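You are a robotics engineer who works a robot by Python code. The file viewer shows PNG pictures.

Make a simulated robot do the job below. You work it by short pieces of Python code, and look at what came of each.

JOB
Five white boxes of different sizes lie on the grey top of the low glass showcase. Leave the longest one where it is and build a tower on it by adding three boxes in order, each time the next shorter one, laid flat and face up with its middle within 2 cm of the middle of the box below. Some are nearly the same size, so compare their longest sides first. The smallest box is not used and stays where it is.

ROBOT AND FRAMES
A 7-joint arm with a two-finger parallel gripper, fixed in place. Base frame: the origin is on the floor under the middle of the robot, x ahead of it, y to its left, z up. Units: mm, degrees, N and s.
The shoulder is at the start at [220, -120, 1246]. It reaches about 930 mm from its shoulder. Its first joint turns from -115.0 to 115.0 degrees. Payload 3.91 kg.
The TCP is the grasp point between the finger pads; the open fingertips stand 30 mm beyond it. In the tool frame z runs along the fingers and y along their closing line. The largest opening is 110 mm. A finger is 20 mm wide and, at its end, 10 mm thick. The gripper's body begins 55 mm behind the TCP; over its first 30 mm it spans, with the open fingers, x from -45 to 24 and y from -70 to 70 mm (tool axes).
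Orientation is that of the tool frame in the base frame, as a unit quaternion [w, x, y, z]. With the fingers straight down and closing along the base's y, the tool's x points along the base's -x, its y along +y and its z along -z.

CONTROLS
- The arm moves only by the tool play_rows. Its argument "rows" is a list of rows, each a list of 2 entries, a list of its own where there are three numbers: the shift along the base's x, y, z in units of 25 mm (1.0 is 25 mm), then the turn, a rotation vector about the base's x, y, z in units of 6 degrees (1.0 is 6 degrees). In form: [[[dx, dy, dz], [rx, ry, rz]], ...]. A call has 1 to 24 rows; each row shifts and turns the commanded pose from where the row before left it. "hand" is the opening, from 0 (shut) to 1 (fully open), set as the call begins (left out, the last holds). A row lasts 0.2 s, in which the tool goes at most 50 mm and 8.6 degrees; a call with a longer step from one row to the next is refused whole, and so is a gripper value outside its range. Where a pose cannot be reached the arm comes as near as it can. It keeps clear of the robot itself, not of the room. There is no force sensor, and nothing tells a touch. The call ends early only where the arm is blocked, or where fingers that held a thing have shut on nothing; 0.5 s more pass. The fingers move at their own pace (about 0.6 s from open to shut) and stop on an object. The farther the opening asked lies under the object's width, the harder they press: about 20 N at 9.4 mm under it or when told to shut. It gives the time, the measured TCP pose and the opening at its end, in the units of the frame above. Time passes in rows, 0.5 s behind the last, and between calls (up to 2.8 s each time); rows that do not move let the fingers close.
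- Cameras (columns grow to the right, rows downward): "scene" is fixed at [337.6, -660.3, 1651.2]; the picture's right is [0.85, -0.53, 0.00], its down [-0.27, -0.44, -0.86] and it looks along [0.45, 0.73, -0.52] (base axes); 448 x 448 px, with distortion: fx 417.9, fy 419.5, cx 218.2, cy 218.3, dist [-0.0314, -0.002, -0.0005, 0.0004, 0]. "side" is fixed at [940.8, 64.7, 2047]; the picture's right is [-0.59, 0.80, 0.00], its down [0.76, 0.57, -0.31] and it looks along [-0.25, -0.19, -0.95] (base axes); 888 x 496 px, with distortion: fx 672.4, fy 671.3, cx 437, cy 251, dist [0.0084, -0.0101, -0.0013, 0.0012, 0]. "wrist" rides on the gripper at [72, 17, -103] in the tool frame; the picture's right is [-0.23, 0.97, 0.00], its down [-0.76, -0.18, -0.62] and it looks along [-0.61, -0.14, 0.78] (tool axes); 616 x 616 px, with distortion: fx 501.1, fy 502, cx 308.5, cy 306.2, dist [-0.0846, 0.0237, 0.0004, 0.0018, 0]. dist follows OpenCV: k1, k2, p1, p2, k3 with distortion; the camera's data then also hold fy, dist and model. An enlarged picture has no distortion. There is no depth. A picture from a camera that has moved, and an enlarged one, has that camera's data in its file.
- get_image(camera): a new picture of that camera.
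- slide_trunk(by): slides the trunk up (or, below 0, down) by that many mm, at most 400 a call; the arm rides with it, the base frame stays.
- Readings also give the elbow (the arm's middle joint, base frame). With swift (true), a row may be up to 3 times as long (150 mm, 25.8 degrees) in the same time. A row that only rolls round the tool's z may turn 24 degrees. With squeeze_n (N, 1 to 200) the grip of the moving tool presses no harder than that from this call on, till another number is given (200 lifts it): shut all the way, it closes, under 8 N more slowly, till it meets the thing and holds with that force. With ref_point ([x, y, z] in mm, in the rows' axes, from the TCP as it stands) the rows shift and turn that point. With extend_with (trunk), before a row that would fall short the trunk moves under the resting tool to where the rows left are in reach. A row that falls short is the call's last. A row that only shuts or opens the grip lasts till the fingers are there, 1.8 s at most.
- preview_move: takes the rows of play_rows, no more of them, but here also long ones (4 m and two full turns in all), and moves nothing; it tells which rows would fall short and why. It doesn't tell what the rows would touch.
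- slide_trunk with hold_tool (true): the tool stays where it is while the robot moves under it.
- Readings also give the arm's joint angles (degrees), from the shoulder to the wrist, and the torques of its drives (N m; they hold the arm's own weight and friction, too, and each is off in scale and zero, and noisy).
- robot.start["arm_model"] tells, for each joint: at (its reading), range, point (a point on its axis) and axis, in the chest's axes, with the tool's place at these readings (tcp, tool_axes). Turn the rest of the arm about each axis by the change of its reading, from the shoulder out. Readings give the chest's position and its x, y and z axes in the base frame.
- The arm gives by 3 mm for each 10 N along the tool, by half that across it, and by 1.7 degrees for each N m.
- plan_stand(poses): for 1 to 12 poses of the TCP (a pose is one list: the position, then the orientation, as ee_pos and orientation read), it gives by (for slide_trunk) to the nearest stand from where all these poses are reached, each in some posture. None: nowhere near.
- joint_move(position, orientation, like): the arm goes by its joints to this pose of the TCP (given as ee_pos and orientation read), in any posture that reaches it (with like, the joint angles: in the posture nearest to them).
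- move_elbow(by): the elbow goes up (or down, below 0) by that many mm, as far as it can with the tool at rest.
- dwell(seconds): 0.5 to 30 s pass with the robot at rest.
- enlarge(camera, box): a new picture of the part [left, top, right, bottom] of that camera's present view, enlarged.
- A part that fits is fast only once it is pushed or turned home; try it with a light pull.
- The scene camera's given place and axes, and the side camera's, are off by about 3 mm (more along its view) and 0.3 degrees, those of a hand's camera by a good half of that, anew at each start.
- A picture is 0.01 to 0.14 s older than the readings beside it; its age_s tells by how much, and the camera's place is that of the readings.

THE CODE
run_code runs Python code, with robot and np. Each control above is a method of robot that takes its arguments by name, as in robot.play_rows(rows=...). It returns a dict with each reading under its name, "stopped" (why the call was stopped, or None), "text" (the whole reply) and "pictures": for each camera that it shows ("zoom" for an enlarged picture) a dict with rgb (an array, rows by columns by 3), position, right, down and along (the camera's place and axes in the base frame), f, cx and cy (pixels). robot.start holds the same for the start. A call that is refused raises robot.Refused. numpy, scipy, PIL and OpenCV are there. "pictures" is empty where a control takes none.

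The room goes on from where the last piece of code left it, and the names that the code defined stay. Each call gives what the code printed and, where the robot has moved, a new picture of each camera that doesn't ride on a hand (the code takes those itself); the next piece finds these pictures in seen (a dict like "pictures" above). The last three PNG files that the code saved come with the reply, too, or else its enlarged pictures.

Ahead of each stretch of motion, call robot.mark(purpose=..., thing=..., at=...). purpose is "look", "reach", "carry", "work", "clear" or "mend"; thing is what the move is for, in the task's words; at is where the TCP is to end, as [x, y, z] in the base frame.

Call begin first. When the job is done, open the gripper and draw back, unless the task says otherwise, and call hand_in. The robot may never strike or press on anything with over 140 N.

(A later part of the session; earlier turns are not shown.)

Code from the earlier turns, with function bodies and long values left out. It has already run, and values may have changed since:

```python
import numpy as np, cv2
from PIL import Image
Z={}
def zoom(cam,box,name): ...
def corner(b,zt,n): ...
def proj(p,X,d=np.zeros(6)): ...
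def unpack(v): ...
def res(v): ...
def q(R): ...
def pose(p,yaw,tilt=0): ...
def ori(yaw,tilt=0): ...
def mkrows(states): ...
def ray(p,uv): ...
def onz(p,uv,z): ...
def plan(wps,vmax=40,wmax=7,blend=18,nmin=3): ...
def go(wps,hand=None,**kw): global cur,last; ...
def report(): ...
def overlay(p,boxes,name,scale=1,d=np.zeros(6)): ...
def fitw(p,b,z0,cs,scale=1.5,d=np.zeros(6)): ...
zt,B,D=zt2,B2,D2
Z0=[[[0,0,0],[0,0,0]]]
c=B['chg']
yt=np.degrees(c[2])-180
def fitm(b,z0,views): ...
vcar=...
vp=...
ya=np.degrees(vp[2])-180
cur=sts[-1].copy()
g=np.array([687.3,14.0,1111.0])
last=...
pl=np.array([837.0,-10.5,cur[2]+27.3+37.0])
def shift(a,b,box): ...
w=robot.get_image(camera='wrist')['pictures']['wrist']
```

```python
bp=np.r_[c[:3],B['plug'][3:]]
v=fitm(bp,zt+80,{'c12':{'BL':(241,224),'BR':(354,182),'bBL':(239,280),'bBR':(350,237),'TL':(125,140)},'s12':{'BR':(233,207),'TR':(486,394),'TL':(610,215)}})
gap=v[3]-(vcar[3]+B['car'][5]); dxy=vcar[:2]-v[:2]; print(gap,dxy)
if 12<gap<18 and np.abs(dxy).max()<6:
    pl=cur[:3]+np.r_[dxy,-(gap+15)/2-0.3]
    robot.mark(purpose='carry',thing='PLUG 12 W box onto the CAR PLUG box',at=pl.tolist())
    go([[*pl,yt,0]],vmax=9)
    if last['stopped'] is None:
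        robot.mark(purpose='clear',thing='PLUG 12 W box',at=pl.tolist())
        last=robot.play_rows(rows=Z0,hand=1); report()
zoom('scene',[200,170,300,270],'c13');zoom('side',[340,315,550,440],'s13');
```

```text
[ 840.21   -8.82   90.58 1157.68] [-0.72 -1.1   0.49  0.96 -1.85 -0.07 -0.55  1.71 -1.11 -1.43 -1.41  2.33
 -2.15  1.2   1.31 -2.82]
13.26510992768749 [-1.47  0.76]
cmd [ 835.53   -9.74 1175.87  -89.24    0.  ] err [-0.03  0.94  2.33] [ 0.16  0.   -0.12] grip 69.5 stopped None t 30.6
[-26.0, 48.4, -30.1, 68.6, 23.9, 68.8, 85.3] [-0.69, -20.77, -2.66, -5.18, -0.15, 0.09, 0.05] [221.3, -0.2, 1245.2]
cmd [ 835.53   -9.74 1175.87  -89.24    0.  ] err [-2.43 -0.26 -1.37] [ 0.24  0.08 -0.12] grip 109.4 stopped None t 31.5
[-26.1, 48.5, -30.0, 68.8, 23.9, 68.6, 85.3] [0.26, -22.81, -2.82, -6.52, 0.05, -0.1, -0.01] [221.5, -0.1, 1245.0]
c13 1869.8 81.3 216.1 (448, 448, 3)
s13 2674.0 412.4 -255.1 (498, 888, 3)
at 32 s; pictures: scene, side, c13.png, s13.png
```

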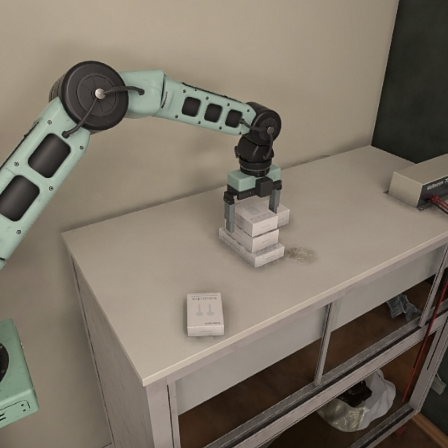

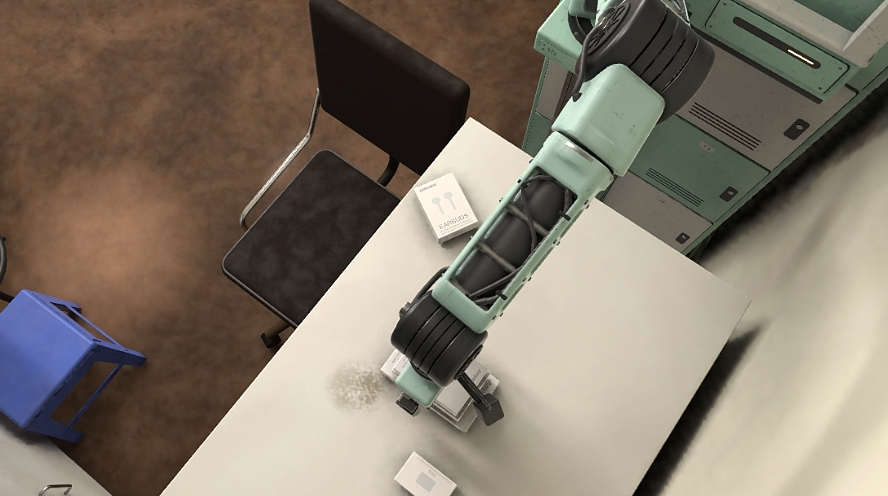

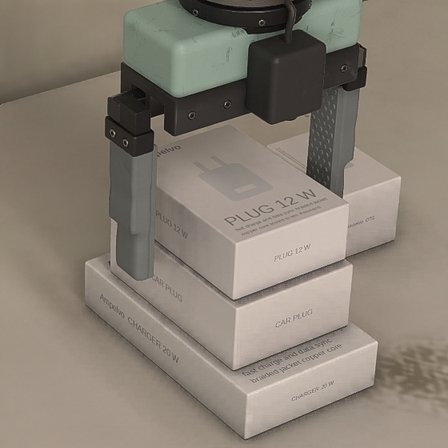

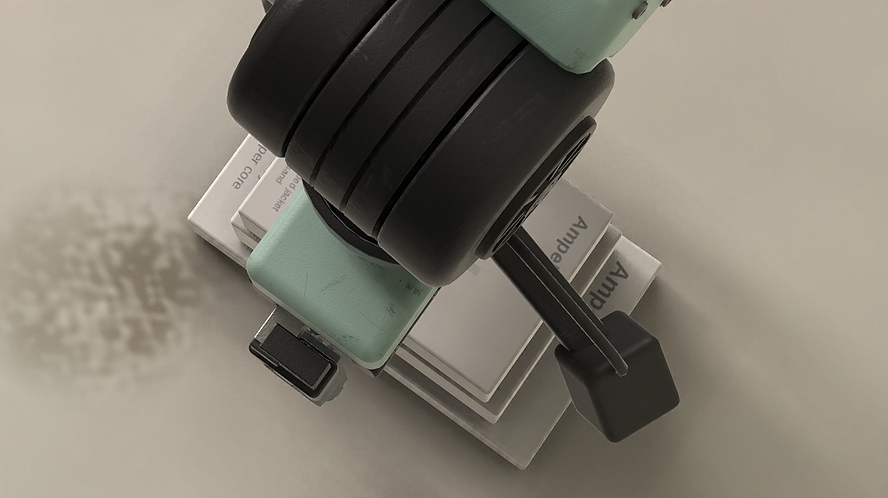

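```python
b=B['ear']; ya=np.degrees(b[2])
g=np.r_[b[:2]+[-1,0],1111]
wps=[[cur[0],cur[1],1242,yt,0],[725,-86,1238,yt-16,0],[g[0]+8,g[1]+5,1192,ya+1,0],[*g[:2],1155,ya,0]]
print(plan(wps,blend=15,vmax=36))
robot.mark(purpose='reach',thing='EARBUDS box (fourth longest)',at=g.tolist())
go(wps,blend=15,vmax=36)
zoom('scene',[200,170,300,270],'c14');zoom('side',[340,315,550,440],'s14');
w=robot.get_image(camera='wrist')['pictures']['wrist']; Z['w14']=w
overlay(w,[(B['ear'],zt)],'w14',1.5,D['w'])
```

```text
[[ 835.53   -9.74 1175.87  -89.24    0.  ]
 [ 835.53   -9.74 1184.87  -89.24    0.  ]
 [ 835.5    -9.76 1205.13  -89.24    0.  ]
 [ 830.9   -12.93 1235.5   -89.91    0.  ]
 [ 804.15  -31.39 1240.84  -93.78    0.  ]
 [ 776.37  -50.56 1239.86  -97.8     0.  ]
 [ 748.59  -69.72 1238.8  -101.82    0.  ]
 [ 721.06  -88.71 1234.67 -105.71    0.  ]
 [ 694.97 -106.7  1223.08 -109.16    0.  ]
 [ 669.24 -124.44 1210.3  -112.52    0.  ]
 [ 643.88 -141.9  1196.49 -115.83    0.  ]
 [ 630.08 -151.22 1177.14 -117.62    0.  ]
 [ 625.87 -153.91 1161.53 -118.15    0.  ]
 [ 624.4  -154.84 1155.   -118.33    0.  ]]
cmd [ 624.4  -154.84 1155.   -118.33    0.  ] err [-2.6  -1.06 -1.6 ] [-0.16  0.04  0.08] grip 109.4 stopped None t 34.6
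[-30.5, 23.6, -42.5, 121.8, 23.3, 42.7, 91.1] [0.28, -12.82, -2.02, -5.7, 0.06, -0.04, 0.0] [221.1, -0.4, 1244.9]
c14 1869.8 81.3 216.1 (448, 448, 3)
s14 2674.0 412.4 -255.1 (498, 888, 3)
at 35 s; pictures: scene, side, c14.png, s14.png, w14.png
```

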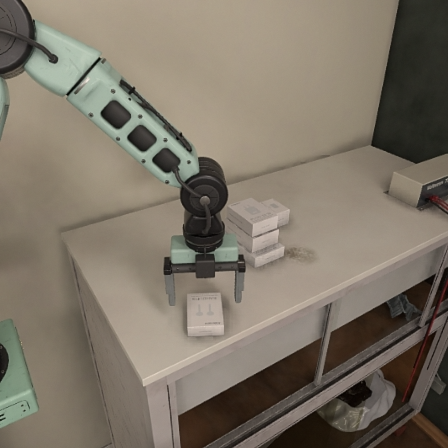

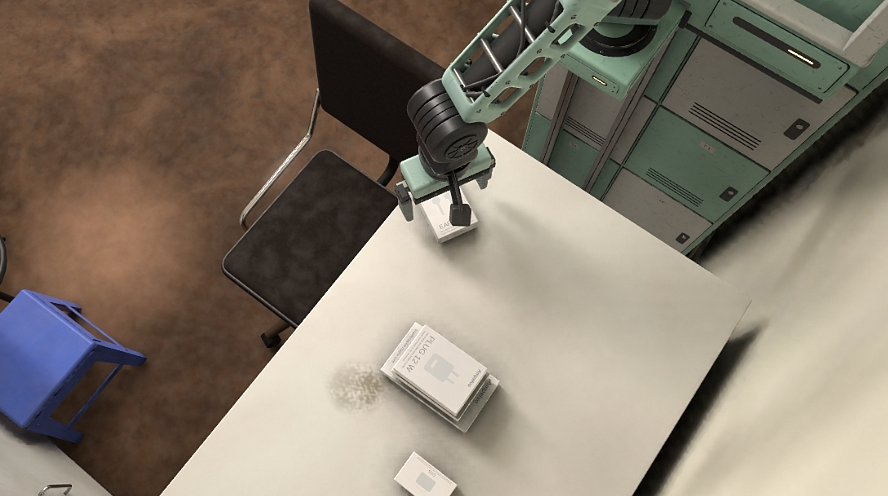

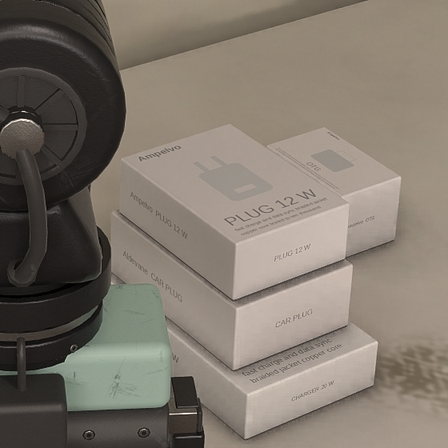

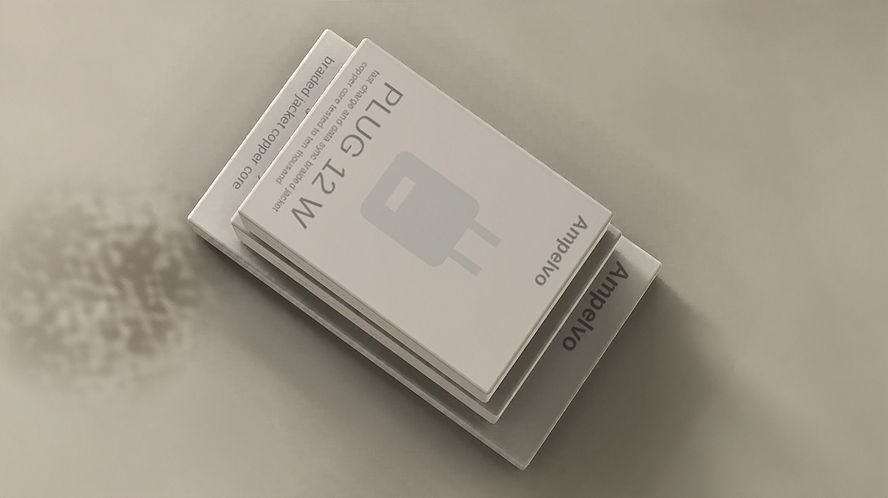

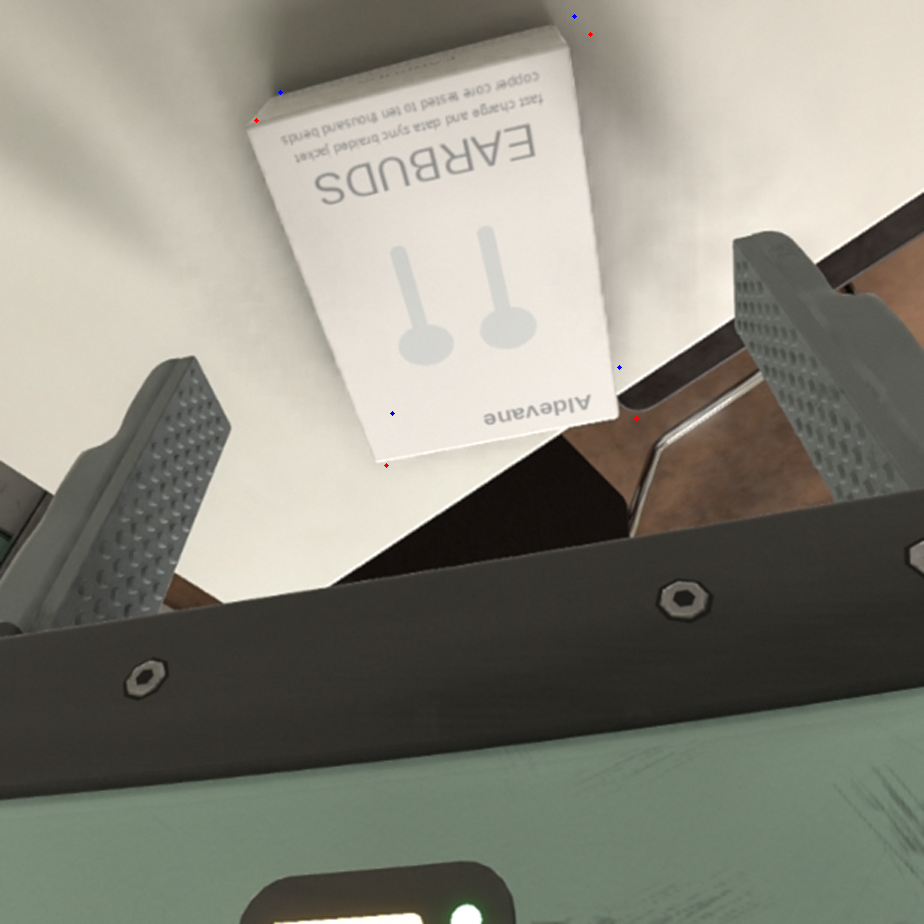

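```python
vplug=fitm(bp,zt+64,{'c14':{'BL':(235,245),'BR':(349,203),'bBL':(233,300),'bBR':(345,257),'TL':(120,159),'TR':(229,124)},'s14':{'BR':(238,210),'TR':(488,393),'TL':(613,214),'BL':(364,38)}})
ve=fitw(Z['w14'],B['ear'],zt,{'BR':(247,128),'BL':(569,44),'TL':(619,419),'TR':(376,463)},d=D['w'])
g=np.r_[ve[:2]+[1.8,0.8],1111.3]
if np.linalg.norm(g[:2]-cur[:2])<8:
    robot.mark(purpose='reach',thing='EARBUDS box (fourth longest)',at=g.tolist())
    go([[*g,ya,0]],vmax=20)
    if last['stopped'] is None:
        last=robot.play_rows(rows=Z0,hand=0); report()
gp=np.array(last['ee_pos'])
w=robot.get_image(camera='wrist')['pictures']['wrist']; Z['w15']=w
Image.fromarray(w['rgb']).save('w15.png')
zoom('scene',[155,255,255,355],'c15');
```

```text
[ 838.36   -8.55   90.75 1146.36] [ 1.1  -1.05  0.54  0.29  0.07  0.27 -0.39  1.37  0.16 -0.33  0.36 -0.27
  0.03  0.98 -0.32  0.67 -0.13 -1.35  1.68 -0.6 ]
[ 621.4  -154.54 -118.39 1075.02] [-0.54  0.04  0.7   0.76  0.4  -1.66 -0.69  0.62]
cmd [ 623.2  -153.74 1111.3  -118.33    0.  ] err [-2.8  -2.16 -0.7 ] [-0.16  0.04  0.34] grip 109.4 stopped None t 35.8
[-26.5, 28.2, -37.9, 123.9, 28.8, 36.7, 86.4] [0.28, -14.39, -2.11, -4.62, 0.09, -0.08, -0.03] [221.2, -0.4, 1244.9]
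cmd [ 623.2  -153.74 1111.3  -118.33    0.  ] err [-1.6  -1.36  0.5 ] [-0.02  0.26  0.18] grip 64.2 stopped None t 37.6
[-26.3, 28.2, -37.9, 123.6, 28.7, 37.2, 86.3] [0.31, -14.3, -2.39, -4.76, 0.05, 0.02, -0.01] [221.2, -0.4, 1244.9]
c15 1863.5 283.0 -162.7 (448, 448, 3)
at 38 s; pictures: scene, side, w15.png, c15.png
```

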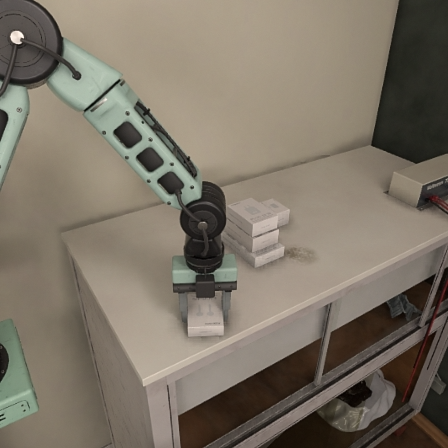

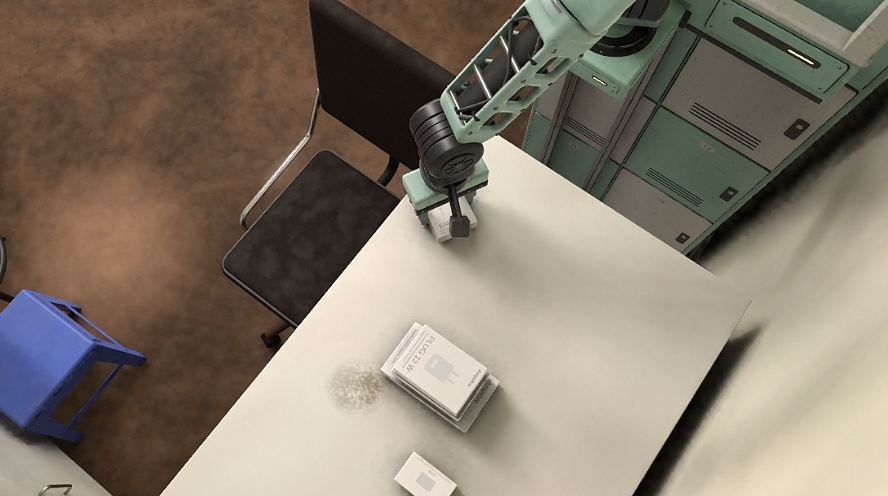

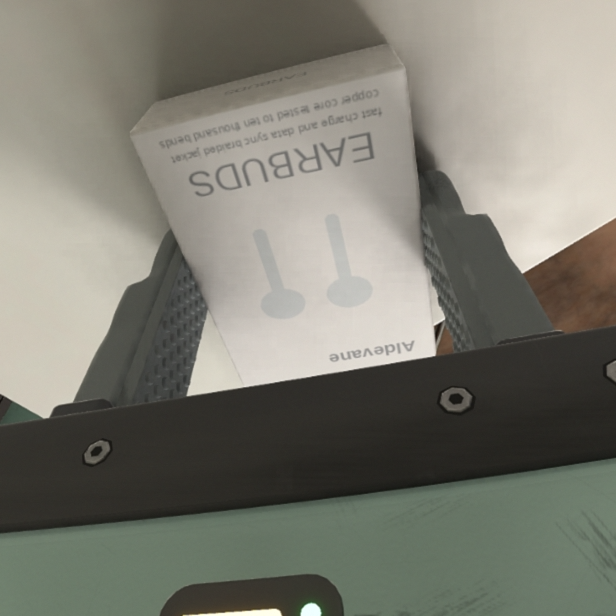

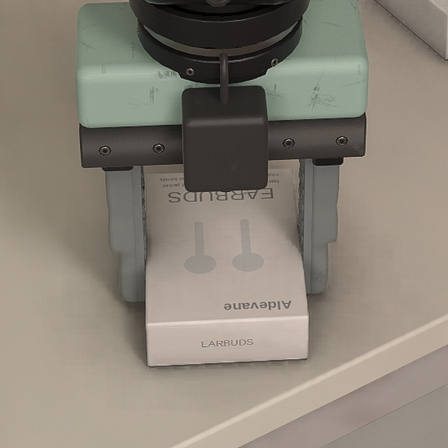

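```python
pl=np.array([835.3,-10.2,1211.2])
robot.mark(purpose='carry',thing='EARBUDS box onto the PLUG 12 W box',at=pl.tolist())
wps=[[cur[0]+3,cur[1]+3,1155,ya,0],[715,-92,1240,yt-15,0],[pl[0]-8,pl[1]-5,1240,yt,0],[*pl[:2],pl[2]+15,yt,0]]
go(wps,blend=16,vmax=25)
w=robot.get_image(camera='wrist')['pictures']['wrist']; Z['w16']=w
print(shift(Z['w15'],w,(180,125,380,200)),shift(Z['w15'],w,(325,335,420,362)))
Image.fromarray(w['rgb']).save('w16.png')
zoom('scene',[200,170,300,270],'c16');zoom('side',[340,315,550,440],'s16');
```

```text
cmd [ 835.3   -10.2  1226.2   -89.24    0.  ] err [-2.1  1.1  0.7] [ 0.08 -0.24 -0.04] grip 64.2 stopped None t 41.3
[-26.0, 45.7, -30.8, 65.0, 22.3, 74.6, 86.6] [0.44, -22.28, -2.6, -7.21, 0.11, 0.06, 0.04] [221.4, -0.2, 1244.8]
(0, 0, 0.87) (0, 0, 0.99)
c16 1869.8 81.3 216.1 (448, 448, 3)
s16 2674.0 412.4 -255.1 (498, 888, 3)
at 41 s; pictures: scene, side, w16.png, c16.png, s16.png
```

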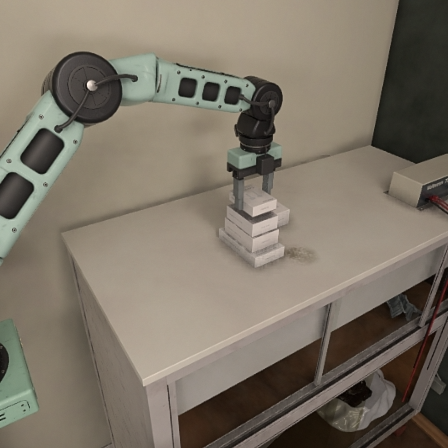

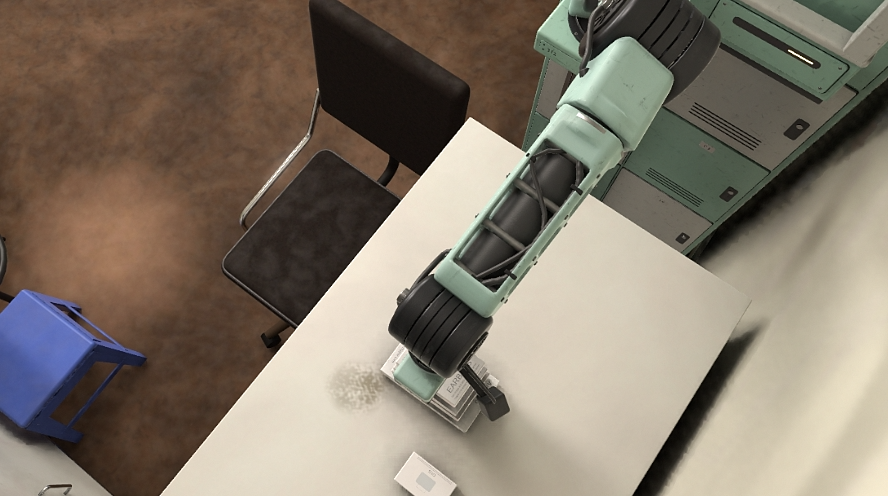

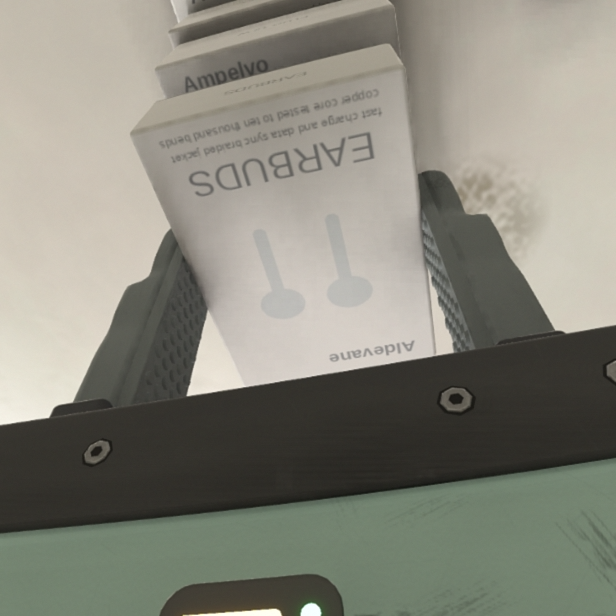

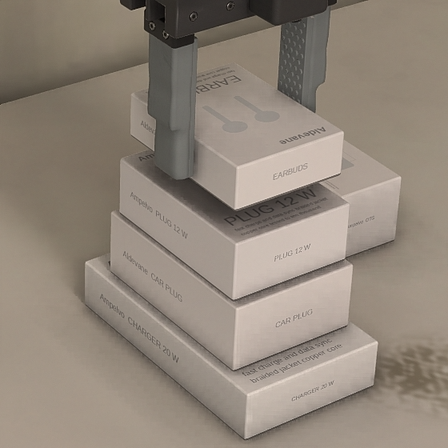

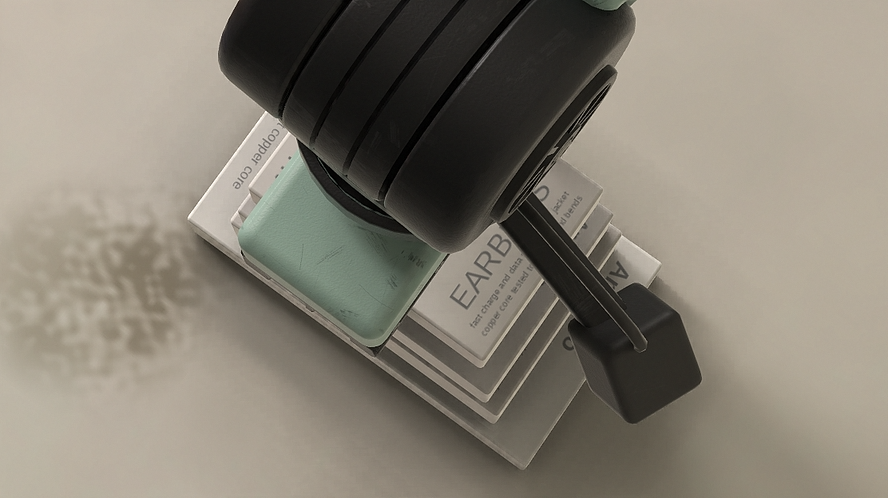

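```python
be=np.r_[c[:2],np.radians(yt),B['ear'][3:]]
v=fitm(be,zt+112,{'c16':{'TR':(236,167),'TL':(344,131),'bTR':(235,210),'bTL':(341,173),'BR':(131,95),'bBR':(131,134)},'s16':{'TL':(248,187),'BL':(484,361),'BR':(604,191)}})
gap=v[3]-(vplug[3]+B['plug'][5]); dxy=vplug[:2]-v[:2]; print(gap,dxy)
if 12<gap<20 and np.abs(dxy).max()<6:
    pl=cur[:3]+np.r_[dxy,-(gap+15.7)/2+0.3]
    robot.mark(purpose='carry',thing='EARBUDS box onto the PLUG 12 W box',at=pl.tolist())
    go([[*pl,yt,0]],vmax=9)
    zoom('scene',[200,170,300,270],'c17a')
    if last['stopped'] is None:
        robot.mark(purpose='clear',thing='EARBUDS box',at=pl.tolist())
        last=robot.play_rows(rows=Z0,hand=1); report()
zoom('scene',[200,170,300,270],'c17');
```

```text
[ 837.32   -9.16  -89.76 1194.71] [-0.42 -0.46 -0.07  0.09 -1.7   0.27 -0.73  0.86 -0.64 -2.   -1.41  0.75
  0.42  2.47 -3.28  1.15 -0.1  -2.77]
16.003231537520833 [1.03 0.61]
cmd [ 836.33   -9.59 1210.65  -89.24    0.  ] err [-1.43 -0.71  1.45] [-0.08 -0.08 -0.28] grip 64.2 stopped None t 42.2
[-26.8, 47.0, -32.3, 66.1, 24.0, 73.0, 85.5] [-0.51, -20.61, -2.41, -5.14, -0.02, 0.24, 0.0] [221.4, -0.1, 1245.2]
c17a 1869.8 81.3 216.1 (448, 448, 3)
cmd [ 836.33   -9.59 1210.65  -89.24    0.  ] err [-2.23 -1.21 -1.35] [-0.16  0.16 -0.12] grip 109.6 stopped None t 43.3
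[-26.7, 47.2, -32.1, 66.0, 24.0, 73.2, 85.5] [0.41, -22.45, -2.9, -7.14, 0.09, 0.05, 0.05] [221.5, -0.1, 1245.0]
c17 1869.8 81.3 216.1 (448, 448, 3)
at 43 s; pictures: scene, side, c17a.png, c17.png
```

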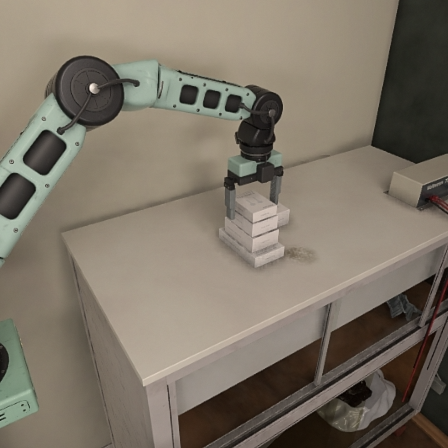

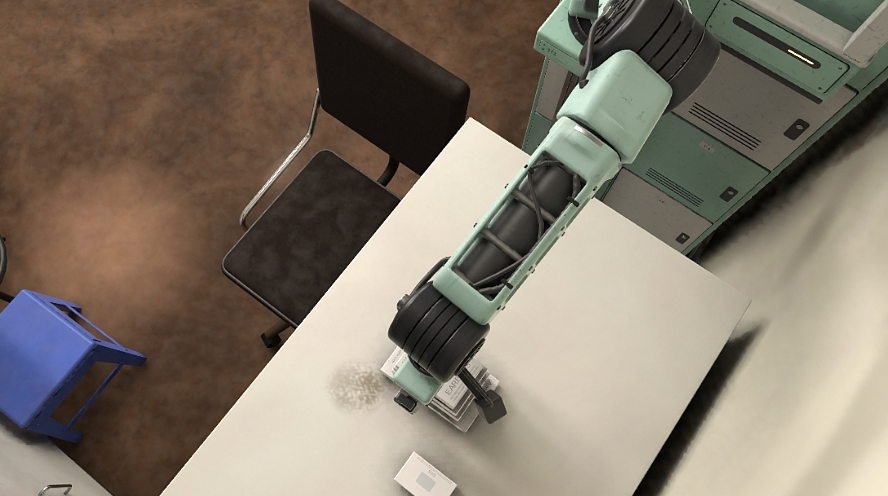

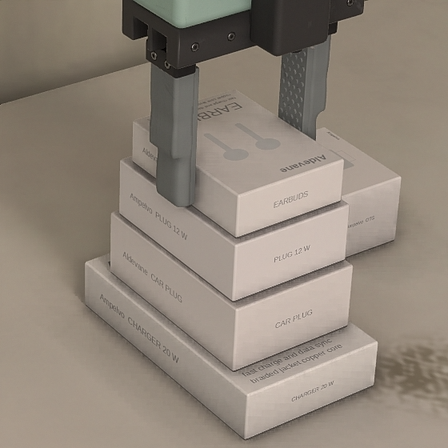

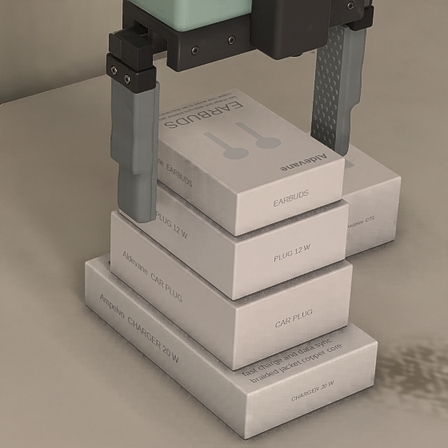

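```python
end=[700,-45,1325]
wps=[[cur[0],cur[1],1278,yt,0],[*end,yt,0]]
pv=robot.preview_move(rows=mkrows(plan(wps,blend=14,vmax=34)))['text']; print(pv)
if 'every row' in pv:
    robot.mark(purpose='clear',thing='tower of boxes',at=end)
    go(wps,blend=14,vmax=34)
zoom('scene',[200,170,300,270],'c18');zoom('side',[340,315,550,440],'s18');zoom('side',[350,410,500,496],'s18o');
```

```text
every row is in reach
cmd [ 700.    -45.   1325.    -89.24    0.  ] err [-0.8 -1.9  0.2] [ 0.    0.   -0.12] grip 109.6 stopped None t 45.5
[-36.7, 20.2, -37.0, 90.8, 12.6, 73.1, 87.1] [0.54, -14.01, -1.89, -7.63, 0.04, 0.07, -0.02] [221.2, -0.2, 1245.1]
c18 1869.8 81.3 216.1 (448, 448, 3)
s18 2674.0 412.4 -255.1 (498, 888, 3)
s18o 3885.7 513.7 -920.8 (498, 888, 3)
at 46 s; pictures: scene, side, c18.png, s18.png, s18o.png
```

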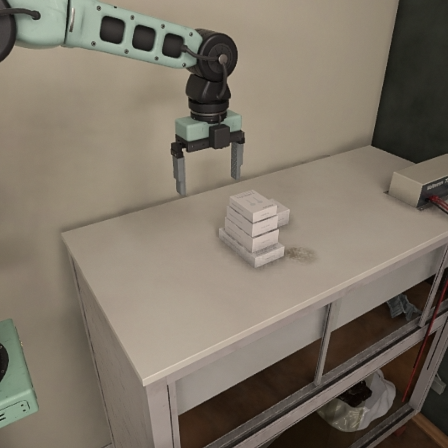

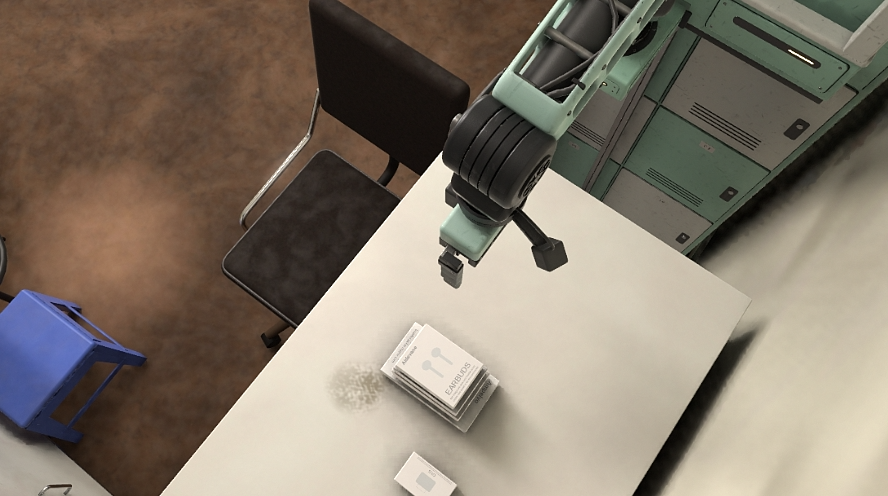

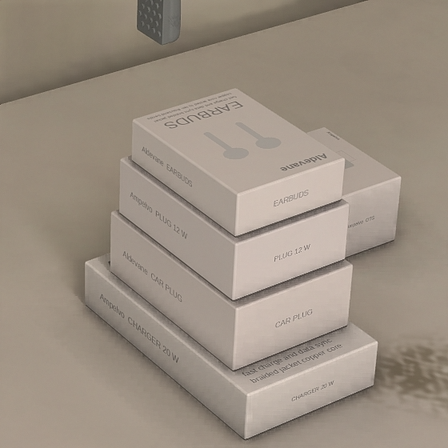

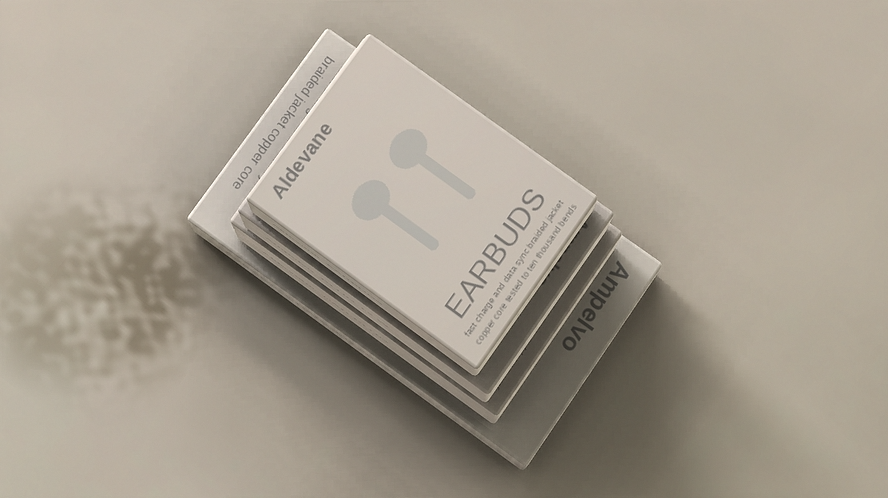

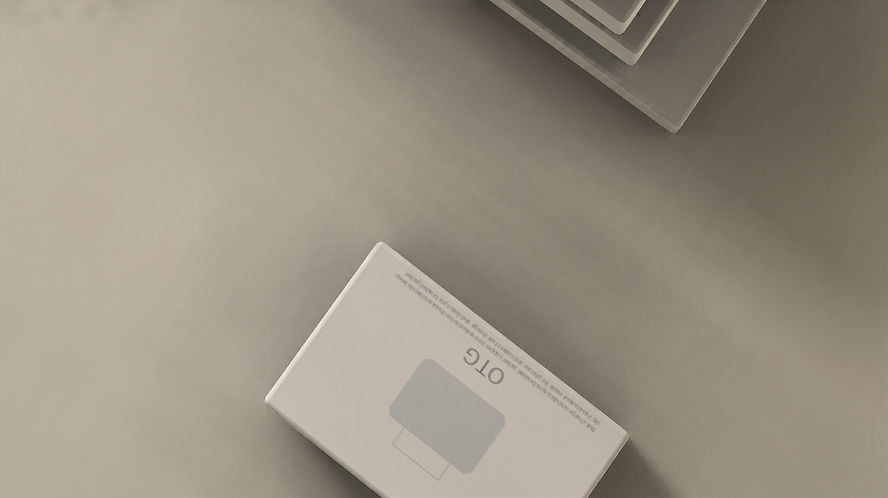

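```python
vear=fitm(be,zt+98,{'c18':{'TR':(237,195),'TL':(345,158),'bTR':(236,236),'bTL':(342,198),'BR':(133,120),'BL':(235,87)},'s18':{'TL':(247,196),'BL':(478,367),'BR':(597,200),'TR':(369,34)}})
vch=fitm(c,zt,{'c18':{'TL':(85,262),'BL':(247,393),'bBL':(246,439),'BR':(377,340),'bBR':(374,384)},'s18':{'BL':(328,29),'BR':(188,218),'TL':(660,264),'TR':(523,468)}})
T=[vch,vcar,vplug,vear]
print([round(float(np.linalg.norm(a[:2]-b[:2])),1) for a,b in zip(T[:-1],T[1:])], 'base moved',np.linalg.norm(vch[:2]-c[:2]))
```

```text
[ 838.47   -9.91  -89.68 1179.97] [ 0.23 -1.34 -0.5  -0.47 -1.06  0.64 -1.14  1.59 -0.47 -1.06  1.03  0.48
  0.12  2.54 -2.25  1.17 -0.24 -3.18  1.2  -0.25]
[ 838.55   -9.07   90.77 1079.33] [ 0.83 -1.07  0.27  0.97 -1.41 -0.49  1.3   0.62 -0.19  0.14  0.11 -0.5
 -1.01  1.19  0.93  0.76  0.48 -1.47]
[1.0, 0.6, 1.4] base moved 0.07949454548061756
at 46 s; pictures: none, as the robot has not moved
```

Request:
hand_in()

```text
Handed in.
```

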